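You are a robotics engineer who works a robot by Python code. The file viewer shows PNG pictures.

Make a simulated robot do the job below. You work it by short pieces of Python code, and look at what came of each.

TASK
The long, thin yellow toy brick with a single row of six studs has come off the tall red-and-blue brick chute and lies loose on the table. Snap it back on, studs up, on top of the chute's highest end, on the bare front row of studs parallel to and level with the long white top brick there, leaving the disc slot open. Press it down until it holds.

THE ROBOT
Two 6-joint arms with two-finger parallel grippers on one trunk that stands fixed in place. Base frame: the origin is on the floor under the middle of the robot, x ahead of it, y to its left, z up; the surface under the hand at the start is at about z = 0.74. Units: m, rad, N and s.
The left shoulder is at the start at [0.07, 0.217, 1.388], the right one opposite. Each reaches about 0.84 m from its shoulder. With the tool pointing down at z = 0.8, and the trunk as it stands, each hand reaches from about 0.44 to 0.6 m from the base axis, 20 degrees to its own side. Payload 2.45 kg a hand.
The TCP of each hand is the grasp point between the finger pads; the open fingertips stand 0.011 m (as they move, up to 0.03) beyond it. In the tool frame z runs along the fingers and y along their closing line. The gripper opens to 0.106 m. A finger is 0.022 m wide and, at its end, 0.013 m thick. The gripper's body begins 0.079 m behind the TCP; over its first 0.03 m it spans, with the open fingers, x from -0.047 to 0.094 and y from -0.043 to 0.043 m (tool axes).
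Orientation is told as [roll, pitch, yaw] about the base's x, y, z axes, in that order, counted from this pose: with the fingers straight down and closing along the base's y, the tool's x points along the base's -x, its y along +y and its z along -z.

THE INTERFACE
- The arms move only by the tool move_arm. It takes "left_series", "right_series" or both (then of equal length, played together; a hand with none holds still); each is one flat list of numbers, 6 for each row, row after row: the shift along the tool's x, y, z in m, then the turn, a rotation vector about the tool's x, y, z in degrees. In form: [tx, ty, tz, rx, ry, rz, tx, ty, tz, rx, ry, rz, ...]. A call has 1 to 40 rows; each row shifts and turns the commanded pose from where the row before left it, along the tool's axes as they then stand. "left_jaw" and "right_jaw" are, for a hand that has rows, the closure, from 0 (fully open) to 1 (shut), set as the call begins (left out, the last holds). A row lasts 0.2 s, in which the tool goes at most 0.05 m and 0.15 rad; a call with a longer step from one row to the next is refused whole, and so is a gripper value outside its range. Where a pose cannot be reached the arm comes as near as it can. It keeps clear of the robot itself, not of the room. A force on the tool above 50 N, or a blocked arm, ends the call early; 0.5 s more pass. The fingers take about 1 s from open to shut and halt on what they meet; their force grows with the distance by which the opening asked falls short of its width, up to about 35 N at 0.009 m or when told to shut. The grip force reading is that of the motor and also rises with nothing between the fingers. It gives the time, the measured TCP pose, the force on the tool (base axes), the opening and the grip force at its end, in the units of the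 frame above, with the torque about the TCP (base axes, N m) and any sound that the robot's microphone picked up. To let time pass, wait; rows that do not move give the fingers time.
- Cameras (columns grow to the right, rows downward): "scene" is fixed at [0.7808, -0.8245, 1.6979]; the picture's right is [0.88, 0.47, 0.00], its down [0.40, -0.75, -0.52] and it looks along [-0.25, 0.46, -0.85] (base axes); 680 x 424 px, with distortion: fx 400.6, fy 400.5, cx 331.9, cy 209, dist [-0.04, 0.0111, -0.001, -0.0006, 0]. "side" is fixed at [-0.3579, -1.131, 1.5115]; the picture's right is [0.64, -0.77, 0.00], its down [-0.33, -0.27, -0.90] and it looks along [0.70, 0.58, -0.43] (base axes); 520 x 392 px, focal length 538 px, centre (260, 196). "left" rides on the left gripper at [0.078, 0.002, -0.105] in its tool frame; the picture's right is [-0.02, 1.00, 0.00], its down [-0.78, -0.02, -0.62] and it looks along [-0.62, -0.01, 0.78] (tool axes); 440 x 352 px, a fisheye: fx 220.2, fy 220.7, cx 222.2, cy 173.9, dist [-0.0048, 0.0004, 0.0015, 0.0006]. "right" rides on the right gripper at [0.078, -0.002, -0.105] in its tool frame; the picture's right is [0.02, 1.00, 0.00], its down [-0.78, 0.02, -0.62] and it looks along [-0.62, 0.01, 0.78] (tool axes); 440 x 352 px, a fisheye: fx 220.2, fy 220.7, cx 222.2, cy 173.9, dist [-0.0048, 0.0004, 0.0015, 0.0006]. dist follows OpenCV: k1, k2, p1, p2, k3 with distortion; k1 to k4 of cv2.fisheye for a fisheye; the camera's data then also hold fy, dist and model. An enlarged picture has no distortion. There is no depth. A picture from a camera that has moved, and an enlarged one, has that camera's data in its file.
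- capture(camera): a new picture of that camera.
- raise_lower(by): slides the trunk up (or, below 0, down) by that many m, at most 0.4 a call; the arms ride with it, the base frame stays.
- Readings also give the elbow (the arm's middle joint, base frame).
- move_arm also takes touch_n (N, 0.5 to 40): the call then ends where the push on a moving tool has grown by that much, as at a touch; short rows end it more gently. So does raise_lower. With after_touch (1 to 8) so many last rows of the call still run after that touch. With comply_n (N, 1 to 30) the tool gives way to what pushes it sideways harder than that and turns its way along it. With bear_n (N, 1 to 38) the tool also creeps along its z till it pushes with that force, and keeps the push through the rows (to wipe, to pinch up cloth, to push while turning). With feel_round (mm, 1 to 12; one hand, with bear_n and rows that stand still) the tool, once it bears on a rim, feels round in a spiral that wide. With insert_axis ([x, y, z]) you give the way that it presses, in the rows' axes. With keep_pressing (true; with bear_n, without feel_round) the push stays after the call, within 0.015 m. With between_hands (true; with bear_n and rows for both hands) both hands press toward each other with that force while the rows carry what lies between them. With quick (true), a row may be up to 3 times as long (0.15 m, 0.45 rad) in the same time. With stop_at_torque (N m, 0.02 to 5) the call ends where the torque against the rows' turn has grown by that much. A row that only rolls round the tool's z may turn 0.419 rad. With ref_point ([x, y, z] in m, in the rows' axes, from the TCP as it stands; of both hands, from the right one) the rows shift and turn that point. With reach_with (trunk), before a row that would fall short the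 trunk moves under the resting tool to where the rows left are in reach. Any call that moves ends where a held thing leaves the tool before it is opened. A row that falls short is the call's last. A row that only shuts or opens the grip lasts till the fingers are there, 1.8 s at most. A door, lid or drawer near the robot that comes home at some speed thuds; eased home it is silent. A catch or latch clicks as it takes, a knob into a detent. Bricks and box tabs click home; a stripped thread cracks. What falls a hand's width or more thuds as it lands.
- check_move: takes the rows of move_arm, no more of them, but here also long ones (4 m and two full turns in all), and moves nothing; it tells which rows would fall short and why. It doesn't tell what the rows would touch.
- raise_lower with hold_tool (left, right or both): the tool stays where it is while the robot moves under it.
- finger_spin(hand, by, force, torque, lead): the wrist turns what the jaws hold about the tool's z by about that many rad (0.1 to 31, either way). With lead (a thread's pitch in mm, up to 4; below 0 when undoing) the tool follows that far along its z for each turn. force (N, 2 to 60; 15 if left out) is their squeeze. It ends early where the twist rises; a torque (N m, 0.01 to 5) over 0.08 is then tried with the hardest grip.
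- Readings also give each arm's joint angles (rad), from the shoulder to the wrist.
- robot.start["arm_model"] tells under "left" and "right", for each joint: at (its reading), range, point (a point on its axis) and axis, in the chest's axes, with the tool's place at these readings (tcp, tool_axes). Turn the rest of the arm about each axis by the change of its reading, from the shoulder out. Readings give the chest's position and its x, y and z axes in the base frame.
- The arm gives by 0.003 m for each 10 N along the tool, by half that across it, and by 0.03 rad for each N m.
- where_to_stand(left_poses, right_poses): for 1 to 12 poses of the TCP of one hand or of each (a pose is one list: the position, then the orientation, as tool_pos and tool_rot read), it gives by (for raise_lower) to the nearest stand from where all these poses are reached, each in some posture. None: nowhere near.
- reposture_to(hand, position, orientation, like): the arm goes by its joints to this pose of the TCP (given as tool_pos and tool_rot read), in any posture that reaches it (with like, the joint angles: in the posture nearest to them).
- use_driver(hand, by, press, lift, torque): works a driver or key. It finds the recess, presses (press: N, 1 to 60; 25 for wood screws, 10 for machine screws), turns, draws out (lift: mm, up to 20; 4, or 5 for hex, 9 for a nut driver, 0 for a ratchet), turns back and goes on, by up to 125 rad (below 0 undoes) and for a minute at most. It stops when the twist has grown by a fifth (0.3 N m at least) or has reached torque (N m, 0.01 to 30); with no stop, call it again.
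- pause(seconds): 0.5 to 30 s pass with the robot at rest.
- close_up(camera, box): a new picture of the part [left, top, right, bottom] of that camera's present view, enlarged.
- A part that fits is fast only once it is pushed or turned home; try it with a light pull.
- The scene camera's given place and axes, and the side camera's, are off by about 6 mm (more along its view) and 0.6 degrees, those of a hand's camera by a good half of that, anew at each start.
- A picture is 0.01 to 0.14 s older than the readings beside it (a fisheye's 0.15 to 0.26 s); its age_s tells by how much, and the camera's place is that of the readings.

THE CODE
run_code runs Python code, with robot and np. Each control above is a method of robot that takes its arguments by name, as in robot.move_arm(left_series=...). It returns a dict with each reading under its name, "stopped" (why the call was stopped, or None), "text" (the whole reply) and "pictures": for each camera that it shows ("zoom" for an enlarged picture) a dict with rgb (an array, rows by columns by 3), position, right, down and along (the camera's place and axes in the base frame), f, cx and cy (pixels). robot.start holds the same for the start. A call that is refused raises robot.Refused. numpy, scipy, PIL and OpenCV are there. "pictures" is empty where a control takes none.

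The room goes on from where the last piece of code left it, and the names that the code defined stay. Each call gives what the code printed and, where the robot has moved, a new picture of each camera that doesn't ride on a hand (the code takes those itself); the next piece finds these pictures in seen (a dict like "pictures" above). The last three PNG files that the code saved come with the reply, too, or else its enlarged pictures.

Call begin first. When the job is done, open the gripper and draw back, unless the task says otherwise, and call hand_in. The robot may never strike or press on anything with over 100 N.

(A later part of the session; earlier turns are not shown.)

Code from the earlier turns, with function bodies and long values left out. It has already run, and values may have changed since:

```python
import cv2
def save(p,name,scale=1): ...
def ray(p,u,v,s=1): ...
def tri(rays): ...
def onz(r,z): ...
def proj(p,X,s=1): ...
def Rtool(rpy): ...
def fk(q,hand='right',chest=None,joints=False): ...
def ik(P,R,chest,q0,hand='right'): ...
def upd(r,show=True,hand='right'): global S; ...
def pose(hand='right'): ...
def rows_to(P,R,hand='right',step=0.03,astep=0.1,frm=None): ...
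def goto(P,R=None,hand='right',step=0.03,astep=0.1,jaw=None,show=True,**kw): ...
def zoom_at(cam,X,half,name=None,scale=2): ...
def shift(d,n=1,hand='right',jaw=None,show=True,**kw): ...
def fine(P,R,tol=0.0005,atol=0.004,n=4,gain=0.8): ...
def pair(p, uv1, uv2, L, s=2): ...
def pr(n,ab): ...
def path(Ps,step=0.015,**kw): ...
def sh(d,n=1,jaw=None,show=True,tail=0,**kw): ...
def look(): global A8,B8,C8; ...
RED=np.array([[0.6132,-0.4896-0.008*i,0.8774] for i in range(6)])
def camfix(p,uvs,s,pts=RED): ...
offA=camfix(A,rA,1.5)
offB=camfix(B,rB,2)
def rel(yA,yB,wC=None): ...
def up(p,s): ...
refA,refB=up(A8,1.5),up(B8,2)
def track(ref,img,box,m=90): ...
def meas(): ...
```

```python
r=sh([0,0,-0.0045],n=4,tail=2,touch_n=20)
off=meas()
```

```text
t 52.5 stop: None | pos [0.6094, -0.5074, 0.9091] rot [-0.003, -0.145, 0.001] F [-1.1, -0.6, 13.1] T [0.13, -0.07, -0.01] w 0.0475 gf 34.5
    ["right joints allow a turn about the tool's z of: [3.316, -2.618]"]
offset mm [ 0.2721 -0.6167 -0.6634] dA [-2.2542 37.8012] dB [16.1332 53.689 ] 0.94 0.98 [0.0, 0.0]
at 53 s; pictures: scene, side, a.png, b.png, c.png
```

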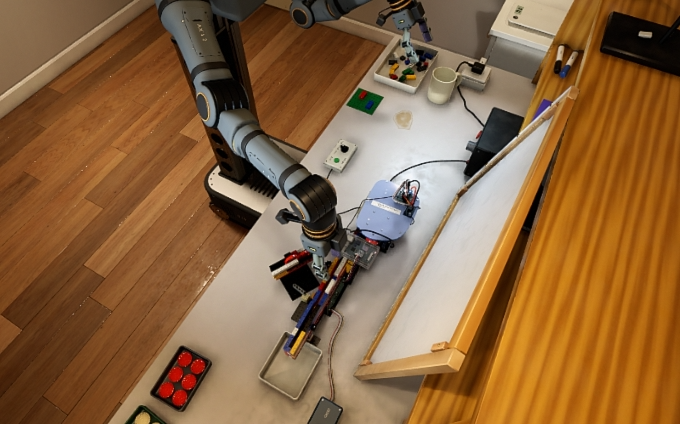

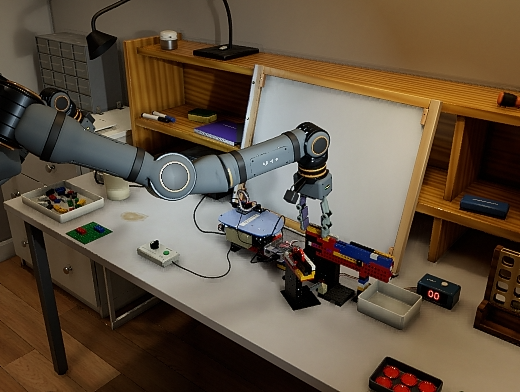

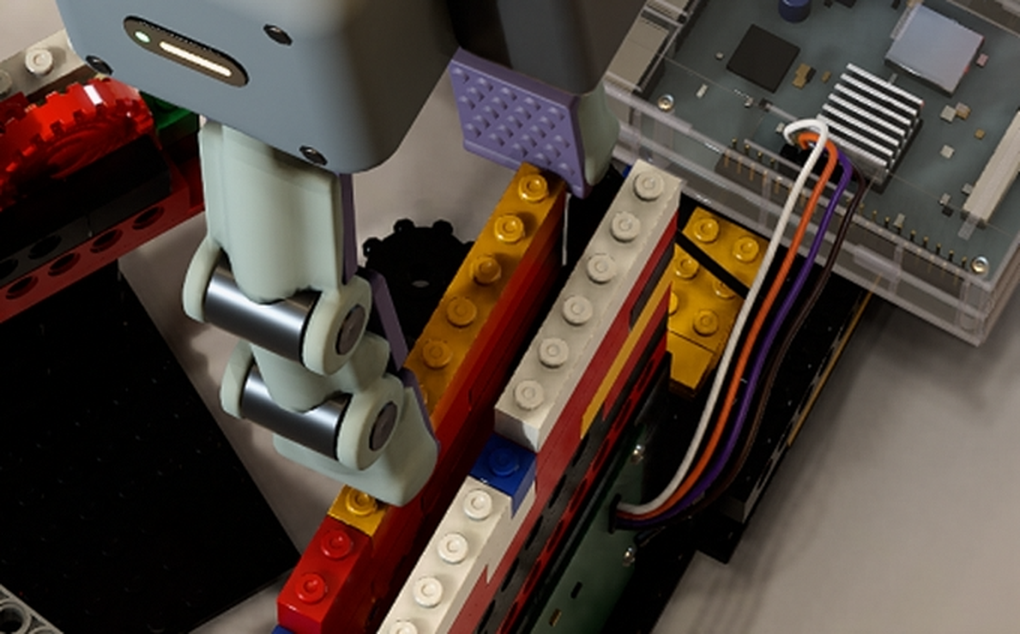

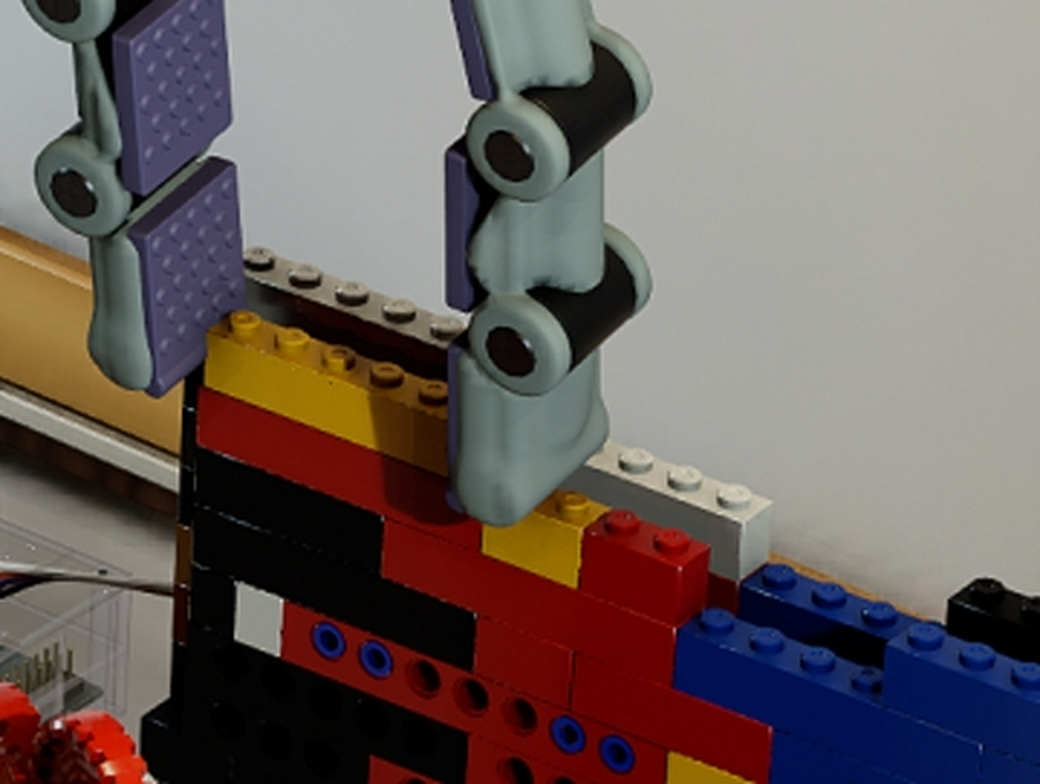

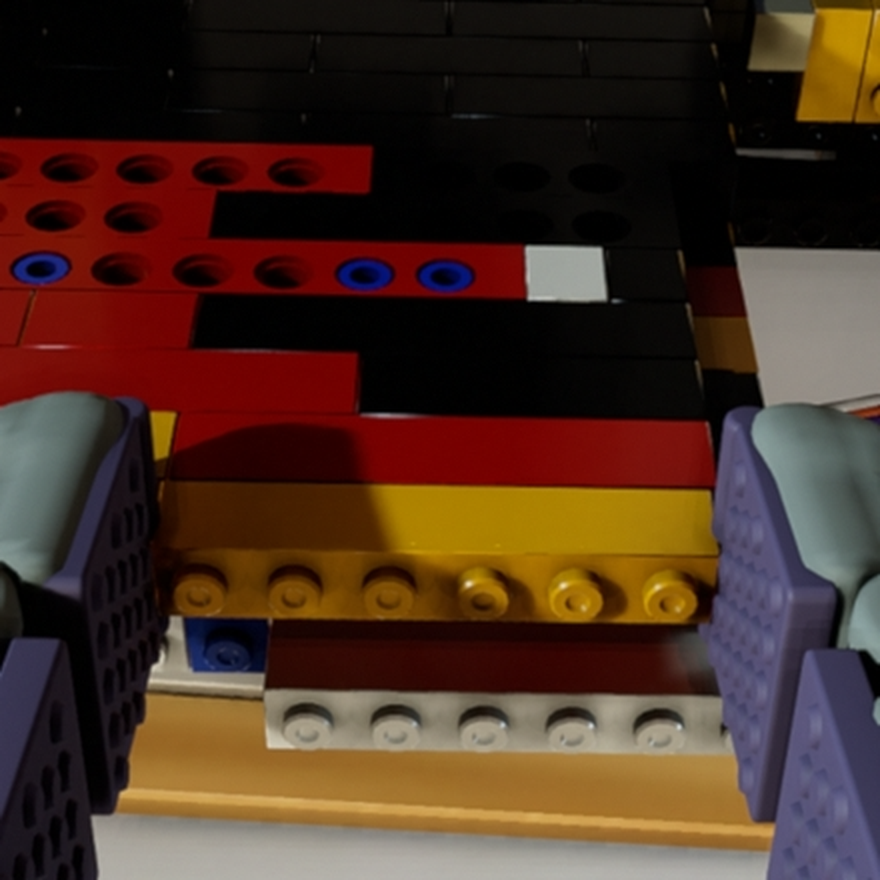

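```python
r=sh([0,0.0003,-0.0045],n=4,tail=2,touch_n=20)
off=meas()
```

```text
t 53.9 stop: None | pos [0.6096, -0.5071, 0.9089] rot [-0.005, -0.151, 0.002] F [-1.5, -0.3, 19.7] T [0.13, -0.12, 0.02] w 0.0475 gf 35.0
    ["right joints allow a turn about the tool's z of: [3.316, -2.618]"]
offset mm [ 0.4981 -0.3284 -0.8291] dA [-0.1334 37.3427] dB [15.3637 53.5374] 0.94 0.97 [0.0, 0.0]
at 54 s; pictures: scene, side, a.png, b.png, c.png
```

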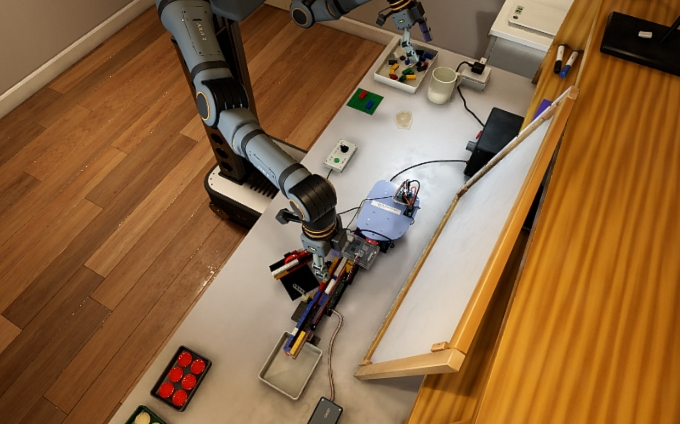

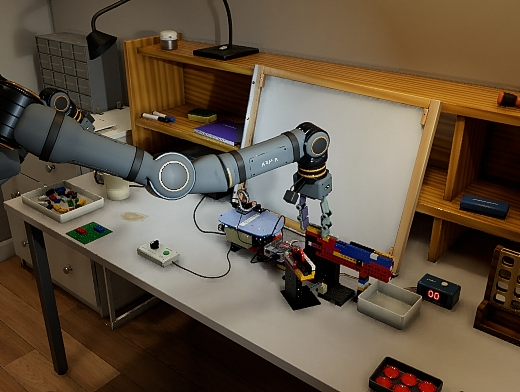

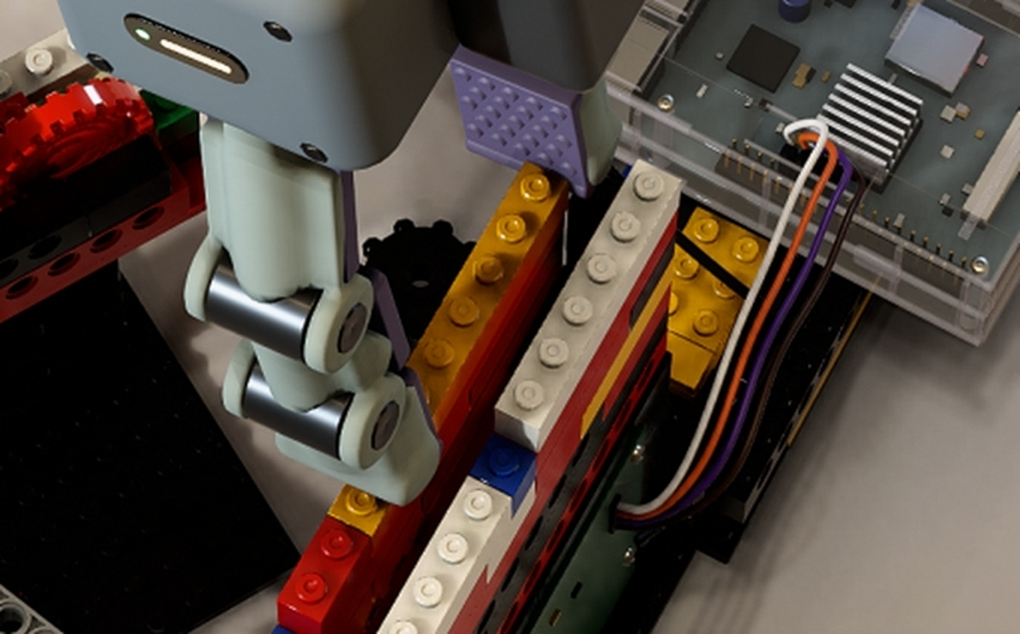

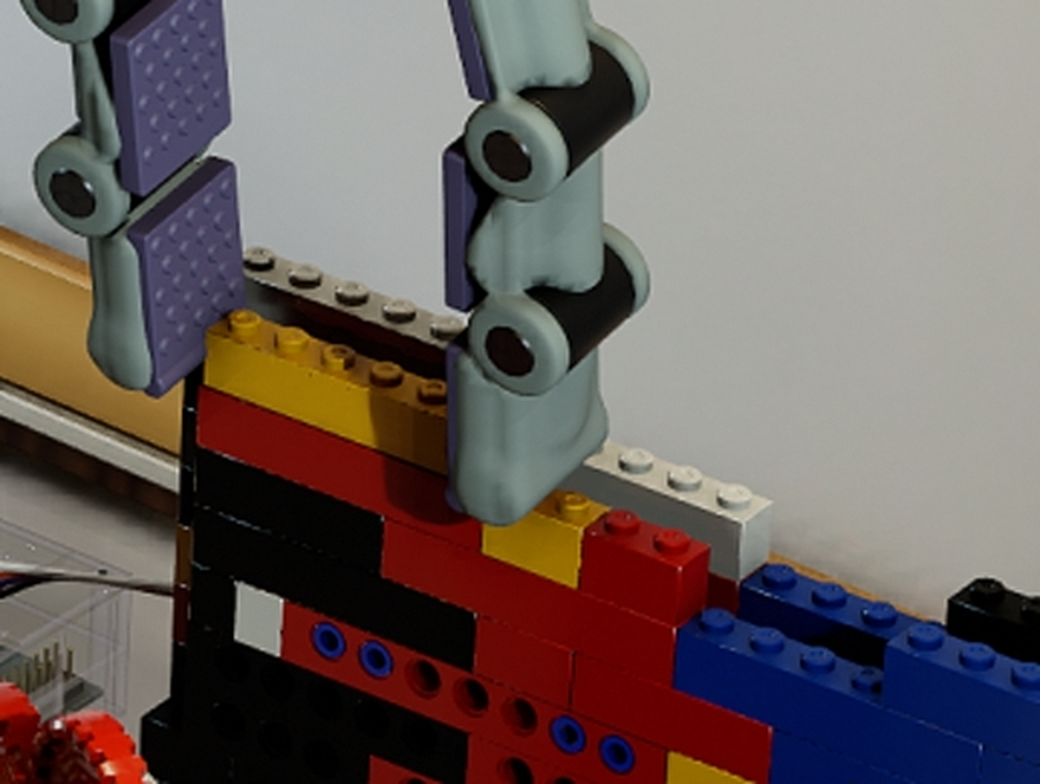

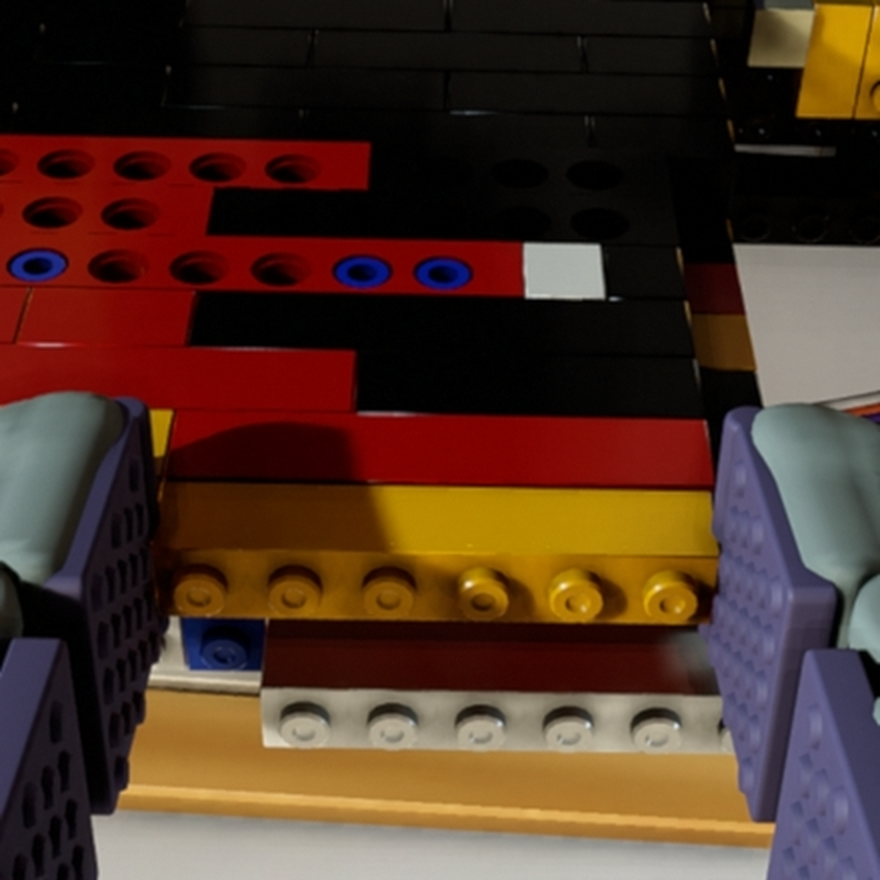

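```python
r=sh([-0.0007,0.0001,-0.005],n=5,tail=2,touch_n=20)
print(r['text'])
off=meas()
```

```text
t 55.5 stop: None | pos [0.6106, -0.5061, 0.9081] rot [-0.009, -0.156, 0.004] F [-0.2, 0.1, 25.4] T [0.04, -0.2, 0.02] w 0.0475 gf 34.8
    ["right joints allow a turn about the tool's z of: [3.316, -2.618]"]
time_s: 55.5
left_tool_pos: [0.5271, 0.222, 0.9412]
left_tool_rot: [-0.003, -0.608, 0.003]
left_contact_force: [0.1, 0.0, 1.0]
left_mean force: [-0.21, -0.51, 0.02]
left_ft_torque: [0.0, 0.01, -0.02]
left_grip_width: 0.1057
left_grip_force: 0.0
left_joint angles: [0.103, 0.016, 0.0, 2.128, 0.016, -1.621, 0.01]
left_elbow: [0.1328, 0.2216, 0.9455]
right_tool_pos: [0.6106, -0.5061, 0.9081]
right_tool_rot: [-0.009, -0.156, 0.004]
right_contact_force: [-0.2, 0.1, 25.4]
right_mean force: [0.21, 0.07, 26.2]
right_ft_torque: [0.04, -0.2, 0.02]
right_grip_width: 0.0475
right_grip_force: 34.8
right_joint angles: [0.867, 0.559, 0.0, 0.789, 0.407, -1.58, -0.386]
right_elbow: [0.2838, -0.3755, 1.0972]
right joints allow a turn about the tool's z of: [3.316, -2.618]
trunk travel left (down, up): [-0.711, 0.229]
chest position: [-0.0011, 0.0016, 1.2378]
chest axes: [[1.0, 0.0, 0.0006], [0.0, 1.0, -0.002], [-0.0006, 0.002, 1.0]]
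offset mm [ 0.9436  0.0177 -2.7902] dA [ 3.2863 41.7824] dB [14.8081 63.999 ] 0.88 0.9 [0.0, 0.0]
at 56 s; pictures: scene, side, a.png, b.png, c.png
```

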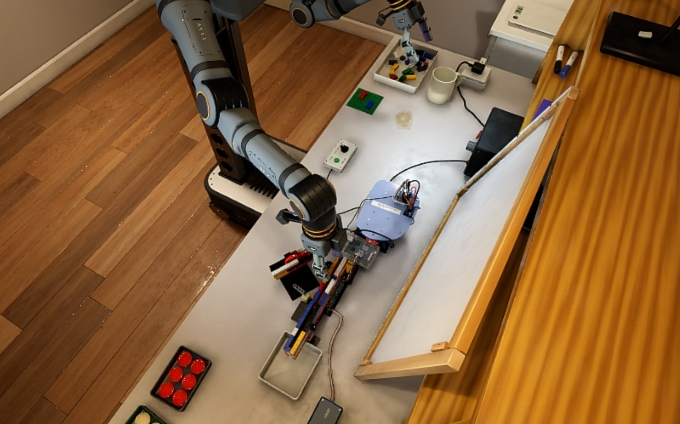

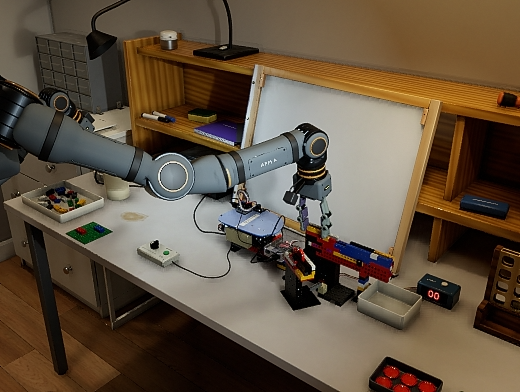

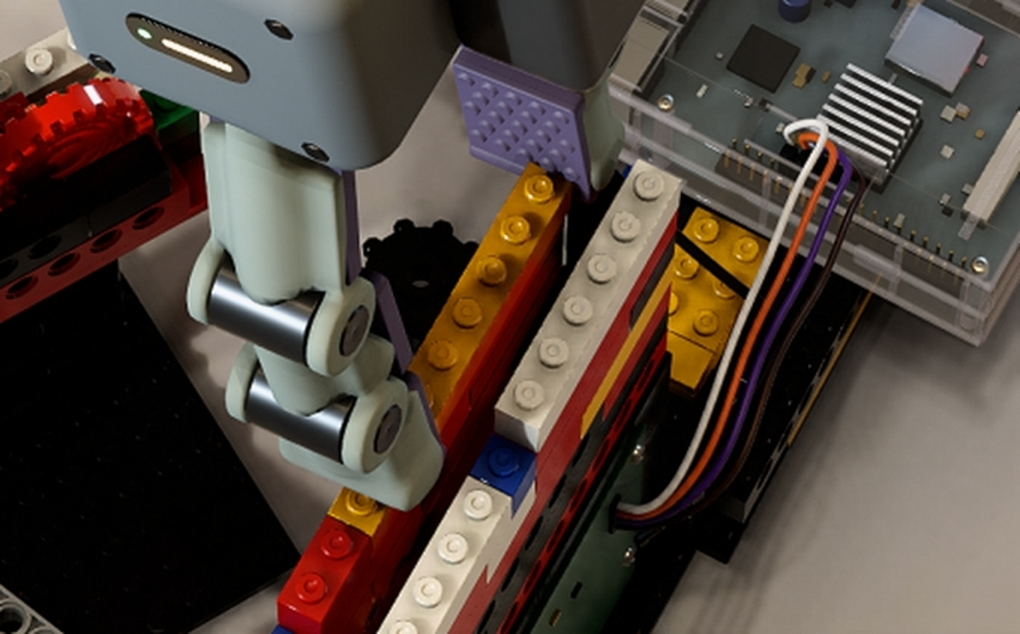

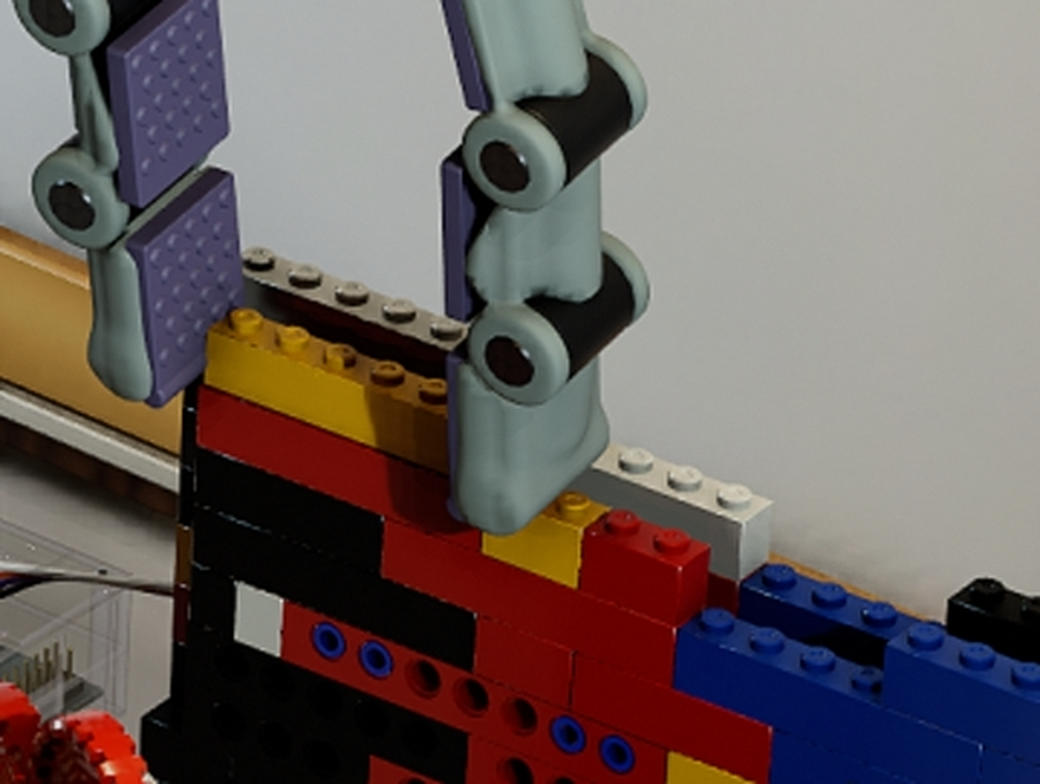

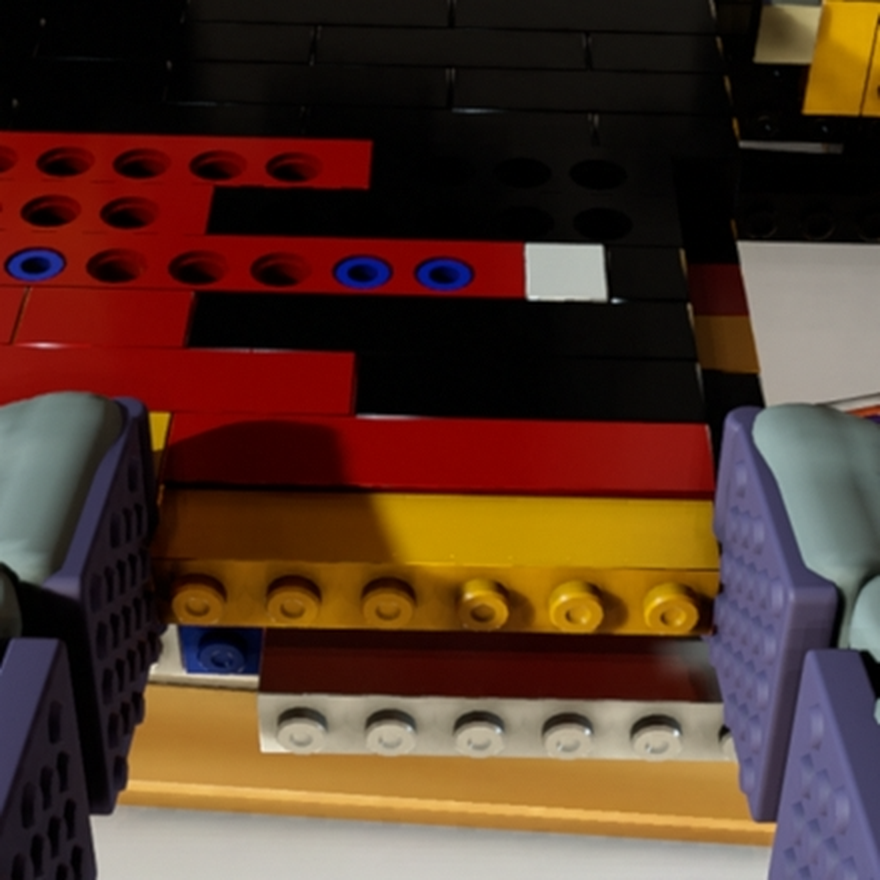

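```python
def meas2(draw=False):
    look()
    IA,IB=up(A8,1.5),up(B8,2)
    def pj(p,off,X,s):
        q=dict(p); q['position']=np.array(p['position'])+off; return proj(q,X,s)
    pa=[(535,149),(511,190),(487,232),(462,273),(438,316)]; pb=[(228,266),(275,285),(322,302),(369,320),(417,338)]
    out=[]
    for i in range(5):
        X=RED[i]+[0,0,0.0096]; res=[]
        for ref,I,p0,cam,of,s,h in ((refA,IA,pa[i],A8,offA,1.5,15),(refB,IB,pb[i],B8,offB,2,13)):
            e=np.round(pj(cam,of,X,s)).astype(int); m=14
            T=ref[p0[1]-h:p0[1]+h+1,p0[0]-h-3:p0[0]+h+4]; J=I[e[1]-h-m:e[1]+h+m+1,e[0]-h-3-m:e[0]+h+4+m]
            g=lambda a:a[...,:2].astype(np.float32).sum(2)
            M=cv2.matchTemplate(g(J),g(T),cv2.TM_CCOEFF_NORMED); M=cv2.resize(M,None,fx=5,fy=5,interpolation=cv2.INTER_CUBIC)
            _,mx,_,(x,y)=cv2.minMaxLoc(M); uv=e+np.array([(x-2)/5-m,(y-2)/5-m]); o,d=ray(cam,*uv,s); res.append(((o+of,d),uv,mx))
        x,e=tri([res[0][0],res[1][0]]); out.append(x-X); print(i,(x-X)*1000,res[0][1],res[1][1],round(res[0][2],2),round(res[1][2],2),e)
    o=np.median(out,0); print('median mm',o*1000); return o
r=sh([0,0,0.0125],n=8,tail=2)
off=meas2()
```

```text
t 57.6 stop: None | pos [0.6107, -0.5064, 0.9086] rot [-0.007, -0.144, 0.003] F [1.9, -0.6, 6.5] T [-0.05, -0.07, 0.01] w 0.0475 gf 34.9
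    ["right joints allow a turn about the tool's z of: [3.316, -2.618]"]
0 [ 1.101  -0.4067 -0.163 ] [538.2 187.4] [245.6 314.4] 0.98 0.75 [0.0001, 0.0001]
1 [ 1.1082 -0.4292 -0.4011] [514.4 228.4] [293.6 333.8] 0.98 0.63 [0.0001, 0.0001]
2 [ 1.0916 -0.3767 -0.9542] [490.4 270.8] [340.6 354.8] 0.93 0.5 [0.0001, 0.0001]
3 [ 0.9397 -0.252  -0.837 ] [465.6 311.6] [386.6 371.6] 0.93 0.59 [0.0001, 0.0001]
4 [ 1.0646 -0.3176 -1.0256] [441.6 355.2] [435.2 390.2] 0.92 0.76 [0.0, 0.0]
median mm [ 1.0916 -0.3767 -0.837 ]
at 58 s; pictures: scene, side, a.png, b.png, c.png
```

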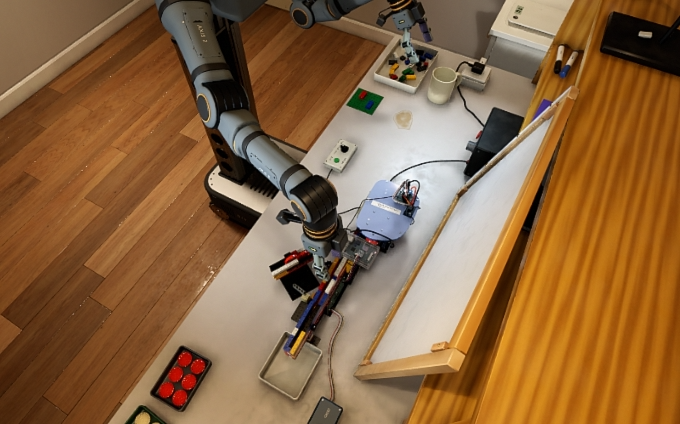

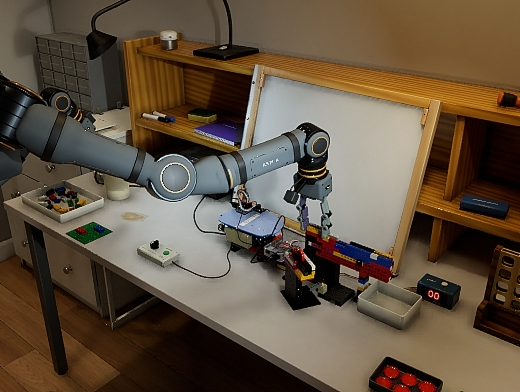

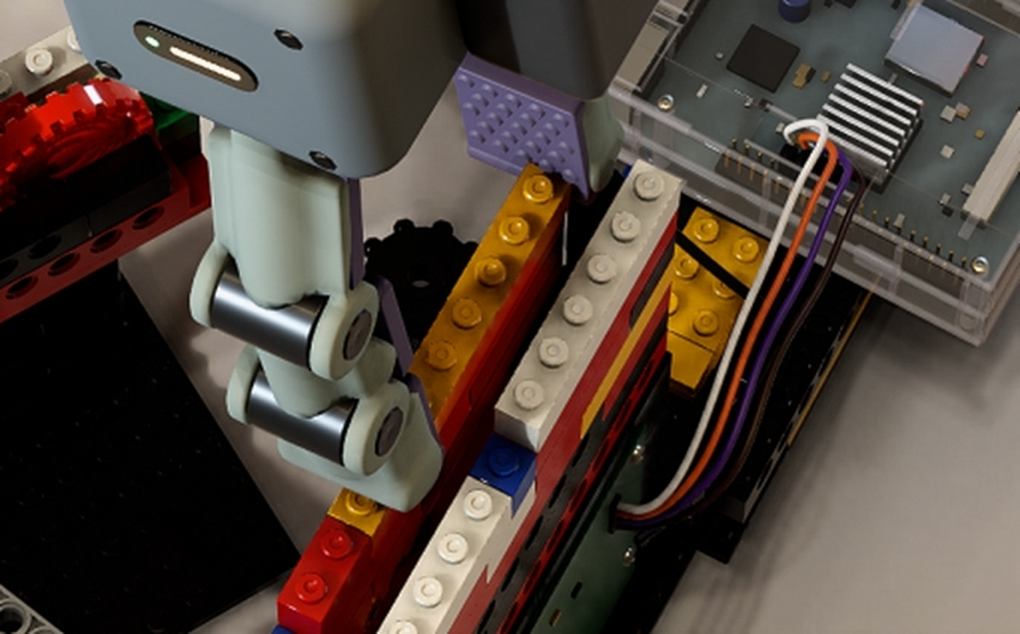

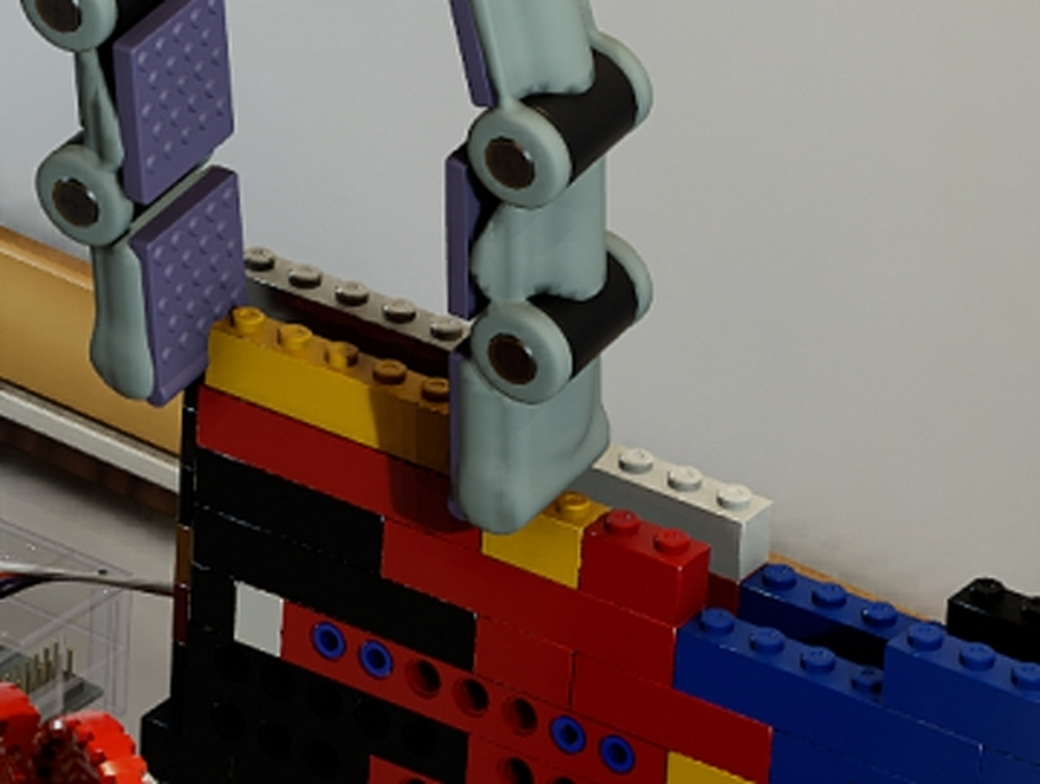

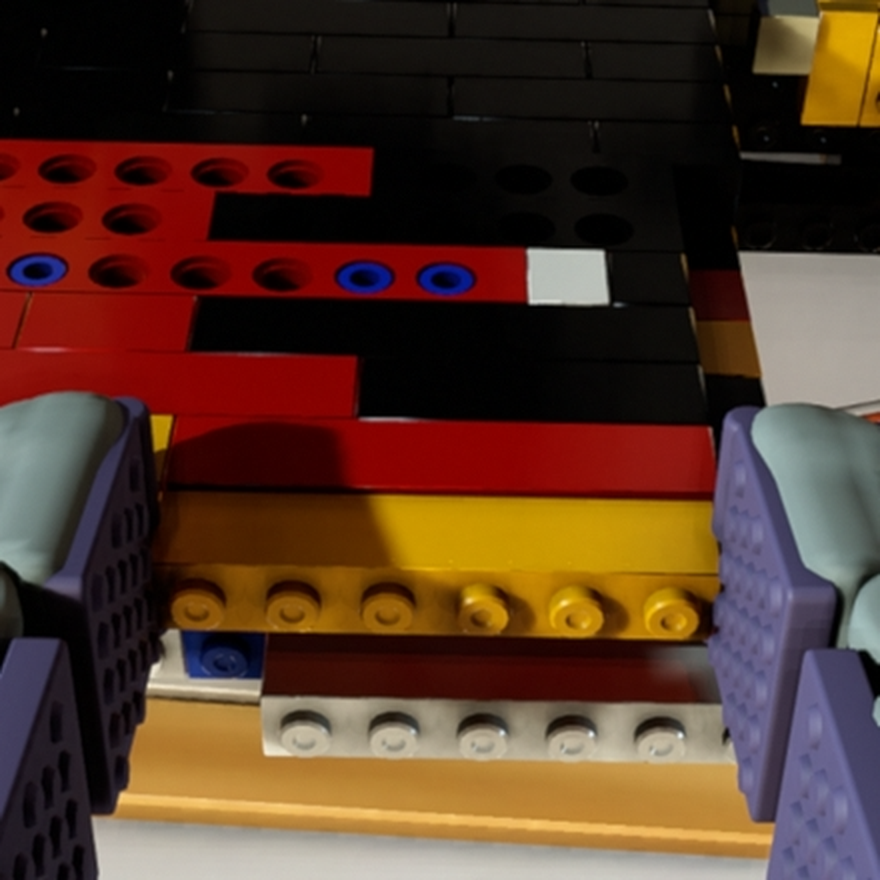

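```python
r=sh([0,0,0.0045],n=5,tail=2)
off=meas2()
```

```text
t 59.1 stop: None | pos [0.6097, -0.5071, 0.9084] rot [-0.003, -0.138, 0.001] F [0.2, 0.2, 0.2] T [-0.01, -0.01, 0.01] w 0.0475 gf 34.9
    ["right joints allow a turn about the tool's z of: [3.316, -2.618]"]
0 [-0.4183 -0.7222  0.6234] [528.8 182.6] [241.6 314.2] 0.99 0.66 [0.0001, 0.0001]
1 [-0.3912 -0.764   0.3837] [505.  223.8] [289.8 333.6] 0.98 0.64 [0.0001, 0.0001]
2 [-0.368  -0.6396 -0.2044] [481.4 266. ] [336.6 354.6] 0.92 0.53 [0.0001, 0.0001]
3 [-0.5314 -0.6102 -0.0749] [456.2 307.2] [383.2 371.6] 0.9 0.56 [0.0001, 0.0001]
4 [-0.4262 -0.6221 -0.3049] [432.2 350.6] [431.4 390.4] 0.95 0.74 [0.0001, 0.0001]
median mm [-0.4183 -0.6396 -0.0749]
at 59 s; pictures: scene, side, a.png, b.png, c.png
```

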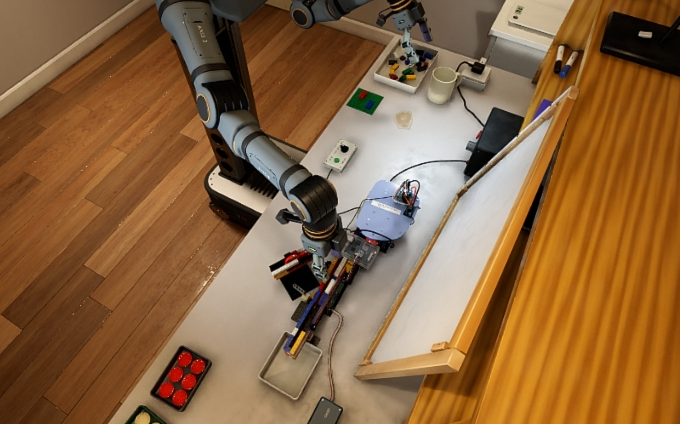

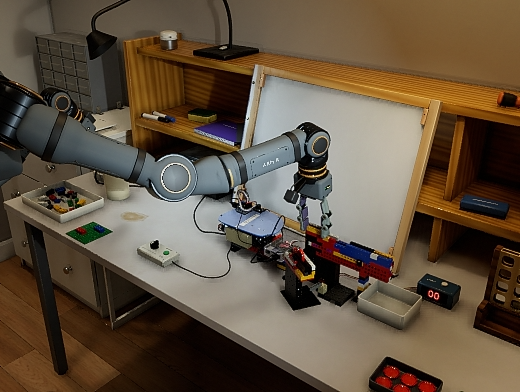

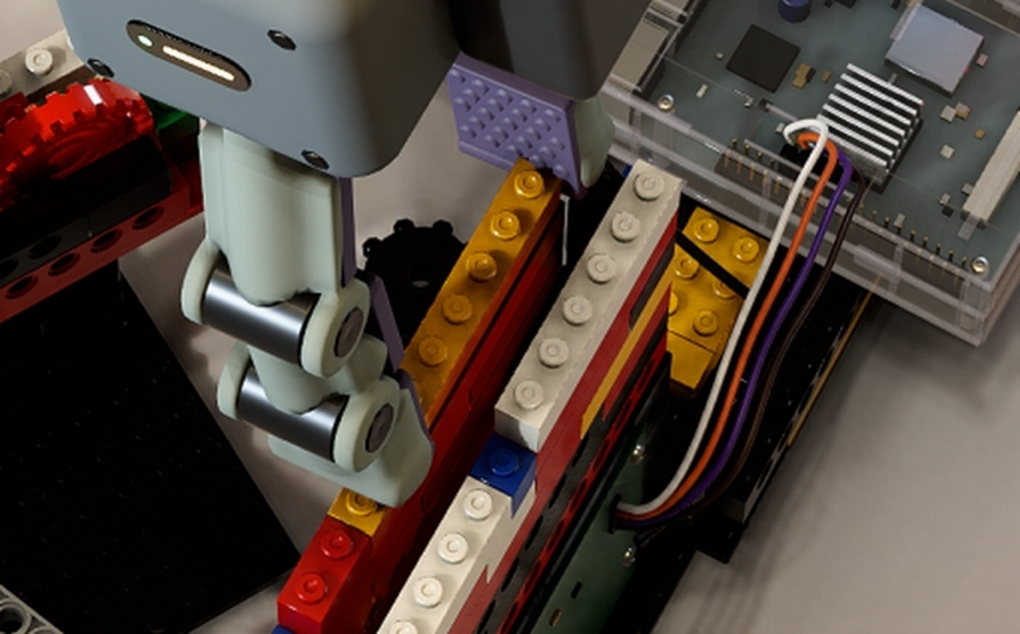

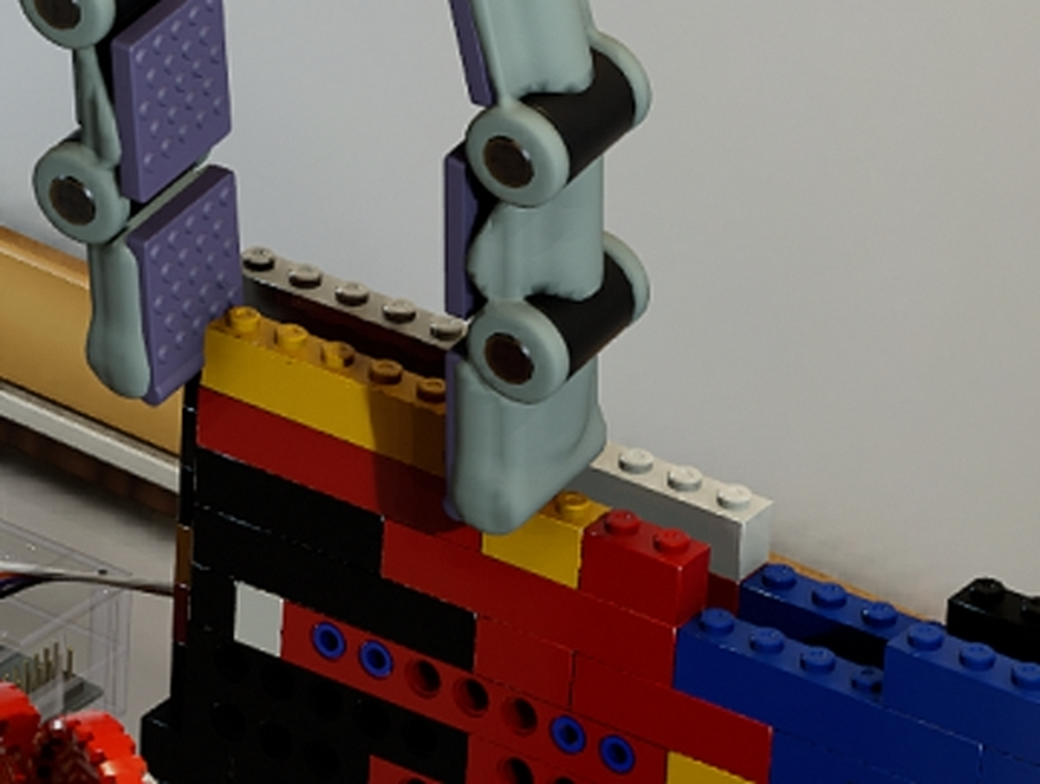

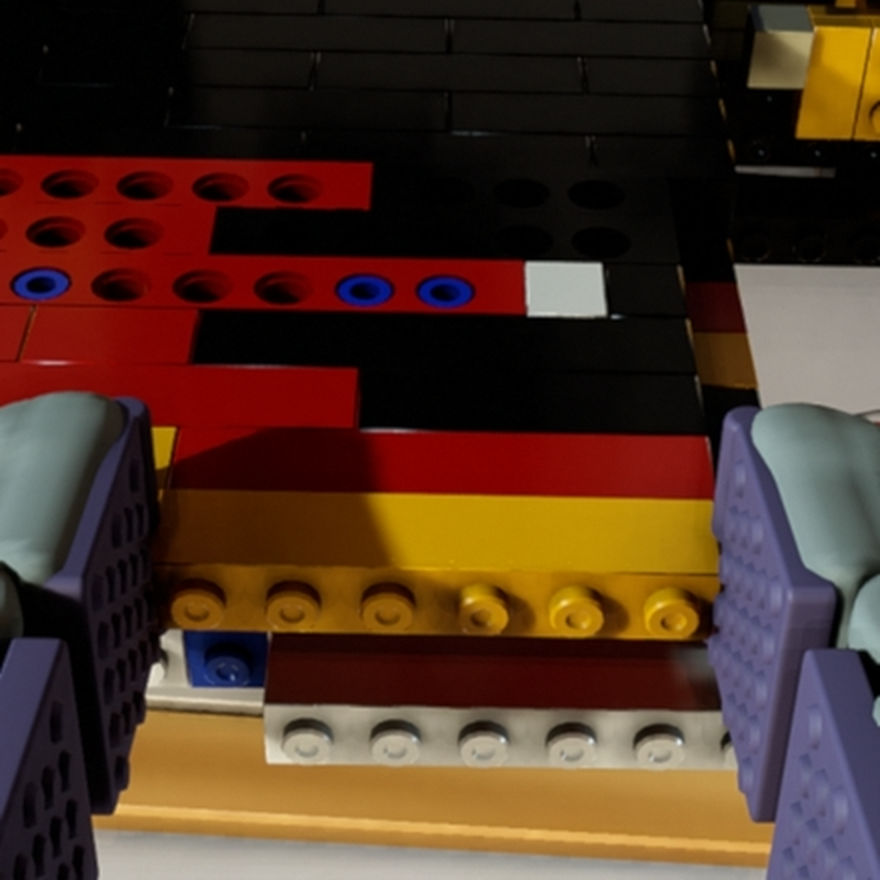

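```python
r=sh([0.0005,0.0005,-0.0015],n=3,tail=2)
off=meas2()
for i in range(4):
    e=off-np.array([0.0002,-0.0001,0])
    if abs(e[0])<0.0003 and abs(e[1])<0.0003: break
    r=sh([-e[0]*0.6,-e[1]*0.6,0],n=1,tail=2)
    off=meas2()
```

```text
t 60.2 stop: None | pos [0.6085, -0.5071, 0.9078] rot [-0.005, -0.138, -0.001] F [-0.3, -0.6, 1.6] T [-0.03, -0.03, -0.02] w 0.0475 gf 35.1
    ["right joints allow a turn about the tool's z of: [3.316, -2.618]"]
0 [-0.4223 -0.6322  0.1978] [529.  183.4] [240.8 316.6] 0.99 0.65 [0.0001, 0.0001]
1 [-0.3852 -0.7054 -0.0488] [505.2 224.6] [289.4 336.2] 0.98 0.62 [0.0001, 0.0001]
2 [-0.3868 -0.6028 -0.5277] [481.4 266.6] [336.2 356.6] 0.93 0.53 [0.0001, 0.0001]
3 [-0.5254 -0.557  -0.4126] [456.4 307.8] [382.8 373.6] 0.9 0.54 [0.0001, 0.0001]
4 [-0.4305 -0.6159 -0.6245] [432.2 351.4] [431.2 392.4] 0.94 0.74 [0.0, 0.0]
median mm [-0.4223 -0.6159 -0.4126]
t 60.9 stop: None | pos [0.6089, -0.5067, 0.9077] rot [-0.005, -0.139, 0.001] F [-0.5, -0.4, 2.7] T [-0.08, -0.04, 0.0] w 0.0475 gf 34.7
    ["right joints allow a turn about the tool's z of: [3.316, -2.618]"]
0 [ 0.086  -0.1108  0.094 ] [533.4 182.4] [239.8 314.8] 0.99 0.67 [0.0001, 0.0001]
1 [ 0.1066 -0.1618 -0.1535] [509.6 223.4] [288.2 334.4] 0.98 0.63 [0.0001, 0.0001]
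2 [ 0.1    -0.0519 -0.614 ] [485.8 265.4] [334.8 354.6] 0.92 0.51 [0.0001, 0.0001]
3 [-0.0684 -0.0261 -0.5105] [460.6 306.6] [381.4 371.8] 0.91 0.51 [0.0001, 0.0001]
4 [ 0.0355  0.0185 -0.7931] [436.8 349.8] [429.2 390.8] 0.94 0.77 [0.0, 0.0]
median mm [ 0.086  -0.0519 -0.5105]
at 61 s; pictures: scene, side, a.png, b.png, c.png
```

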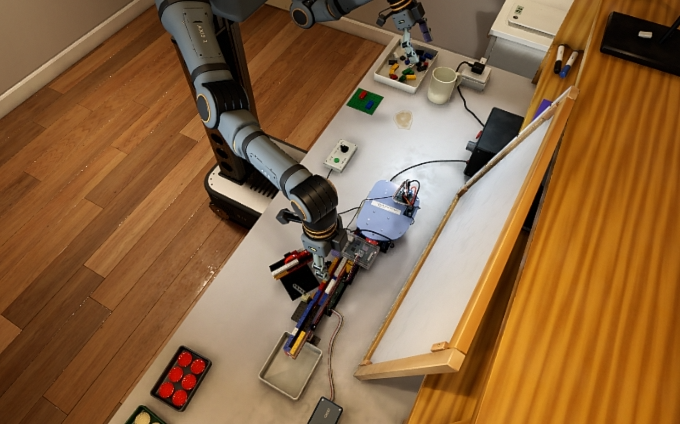

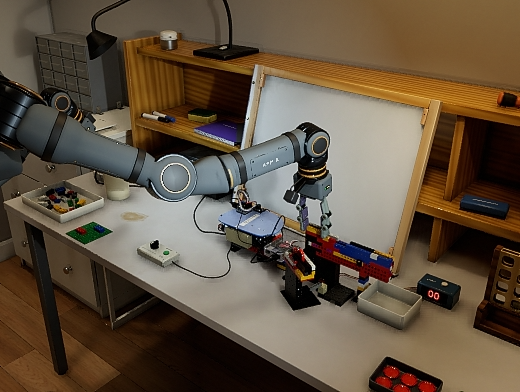

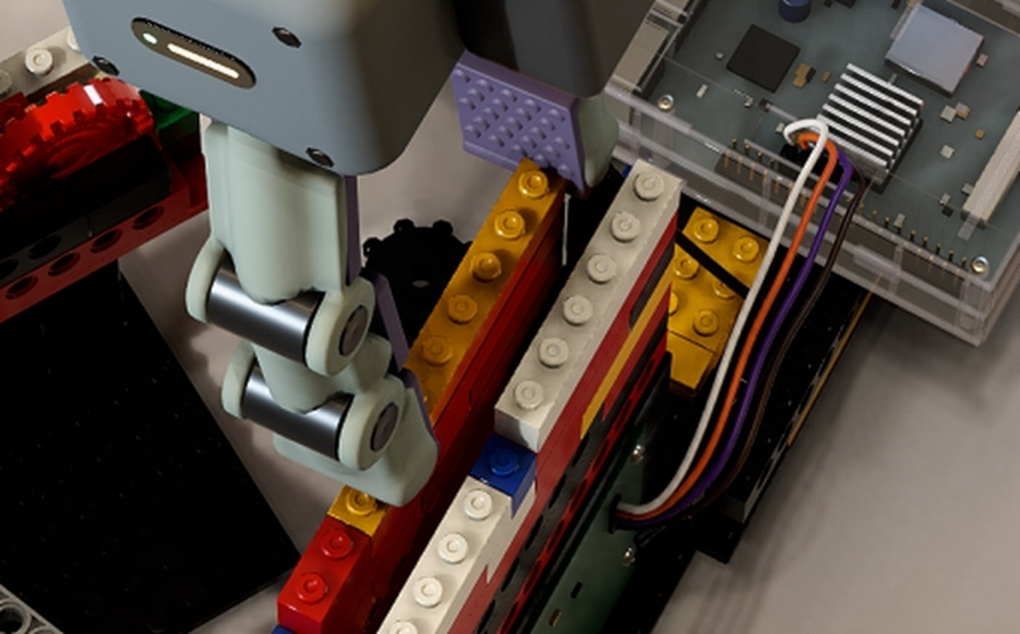

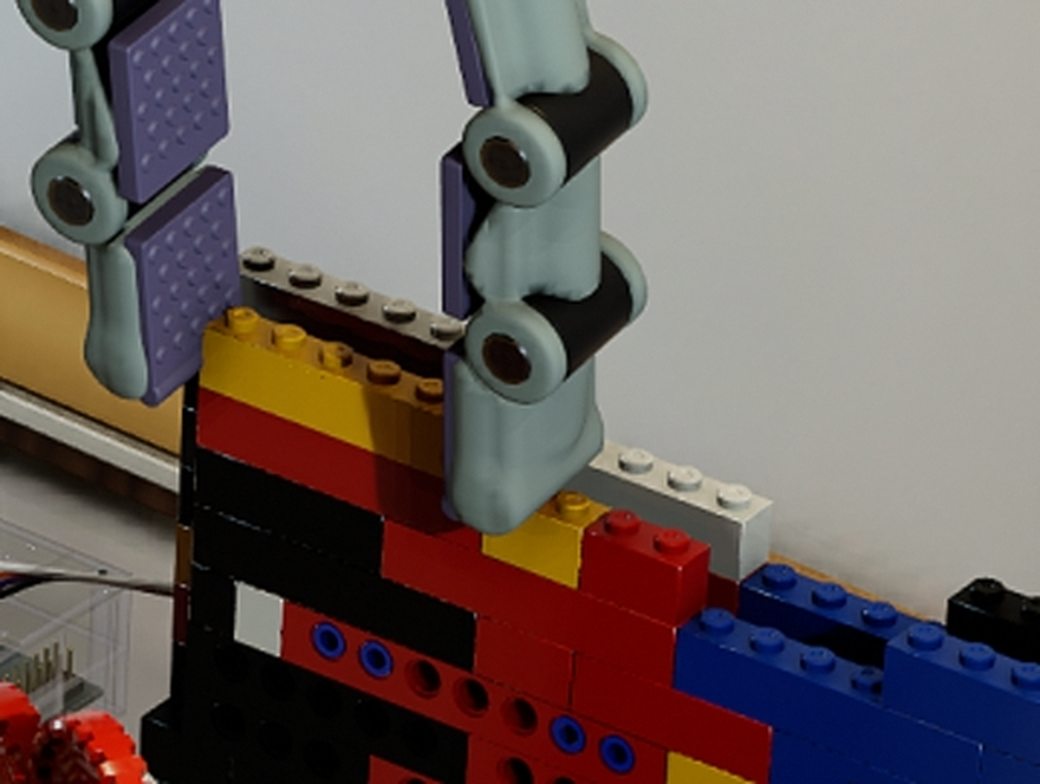

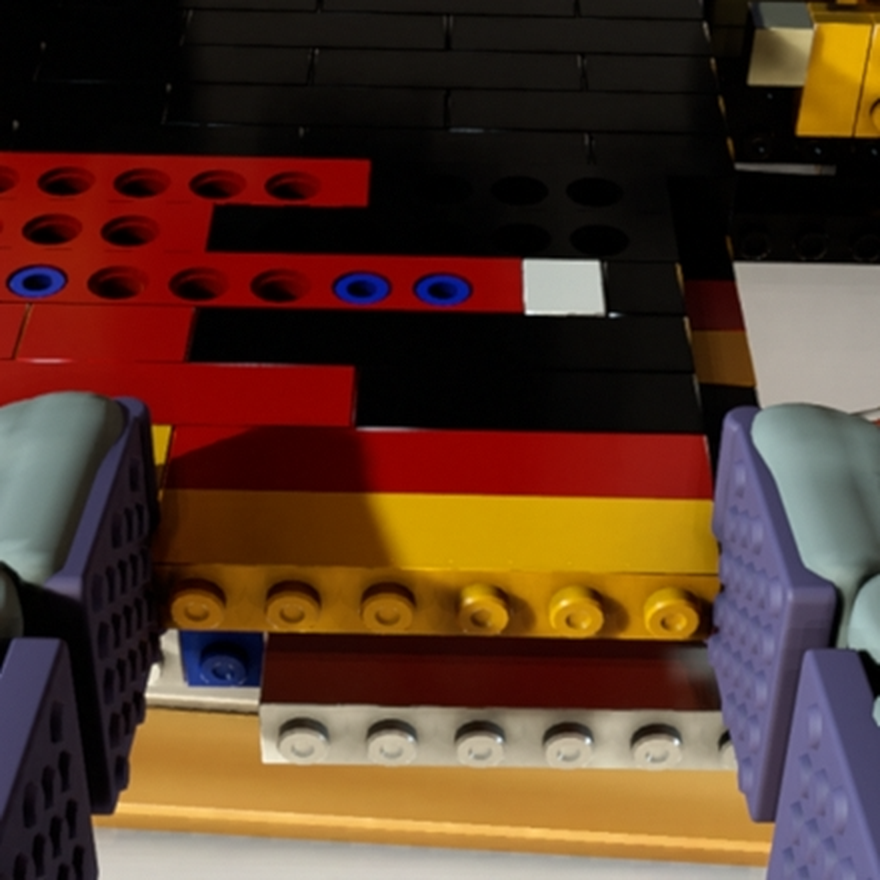

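```python
r=upd(robot.move_arm(right_series=[0]*24,right_jaw=0.45))
off=meas2()
r=sh([0,0,0.022],n=6,tail=1)
off=meas2()
```

```text
t 62.3 stop: None | pos [0.6097, -0.5048, 0.9083] rot [-0.003, -0.138, 0.001] F [-0.2, 0.2, 1.2] T [0.03, -0.02, 0.02] w 0.0585 gf 0.1
    ["right joints allow a turn about the tool's z of: [3.316, -2.618]"]
0 [-0.2284  0.1371  0.3997] [532.4 179.4] [237.2 313.2] 0.96 0.59 [0.0001, 0.0001]
1 [-0.2676  0.1436  0.0442] [508.4 220.4] [284.8 333.4] 0.98 0.76 [0.0001, 0.0001]
2 [ 1.2916 -1.6716  1.3148] [486.8 278.4] [343.8 339.4] 0.73 0.41 [0.0009, 0.0009]
3 [-0.4393  0.2601 -0.4061] [459.4 303.6] [378.4 371.6] 0.44 0.2 [0.0001, 0.0001]
4 [-0.3411  0.2517 -0.444 ] [435.4 346.4] [426.6 389.2] 0.9 0.78 [0.0001, 0.0001]
median mm [-0.2676  0.1436  0.0442]
t 64.0 stop: None | pos [0.6091, -0.5053, 0.9282] rot [-0.003, -0.138, 0.001] F [-0.5, 0.5, 0.4] T [0.0, -0.04, -0.01] w 0.0585 gf 0.0
    ["right joints allow a turn about the tool's z of: [3.316, -2.618]"]
0 [-0.3131  0.3157  0.4298] [532.4 178.6] [235.4 312.6] 0.9 0.41 [0.0002, 0.0002]
1 [-0.3089  0.2127  0.0225] [508.4 219.8] [284.4 333.6] 0.95 0.62 [0.0001, 0.0001]
2 [ 1.2468 -1.7079  1.4484] [486.4 278.4] [343.6 338.6] 0.59 0.39 [0.0009, 0.0009]
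3 [-0.5381  0.2557 -0.507 ] [458.8 303.8] [377.8 372.4] 0.45 0.2 [0.0001, 0.0001]
4 [ 0.0987  0.4338 -0.6366] [438.4 347.6] [426.8 388.6] 0.62 0.51 [0.0, 0.0]
median mm [-0.3089  0.2557  0.0225]
at 64 s; pictures: scene, side, a.png, b.png, c.png
```

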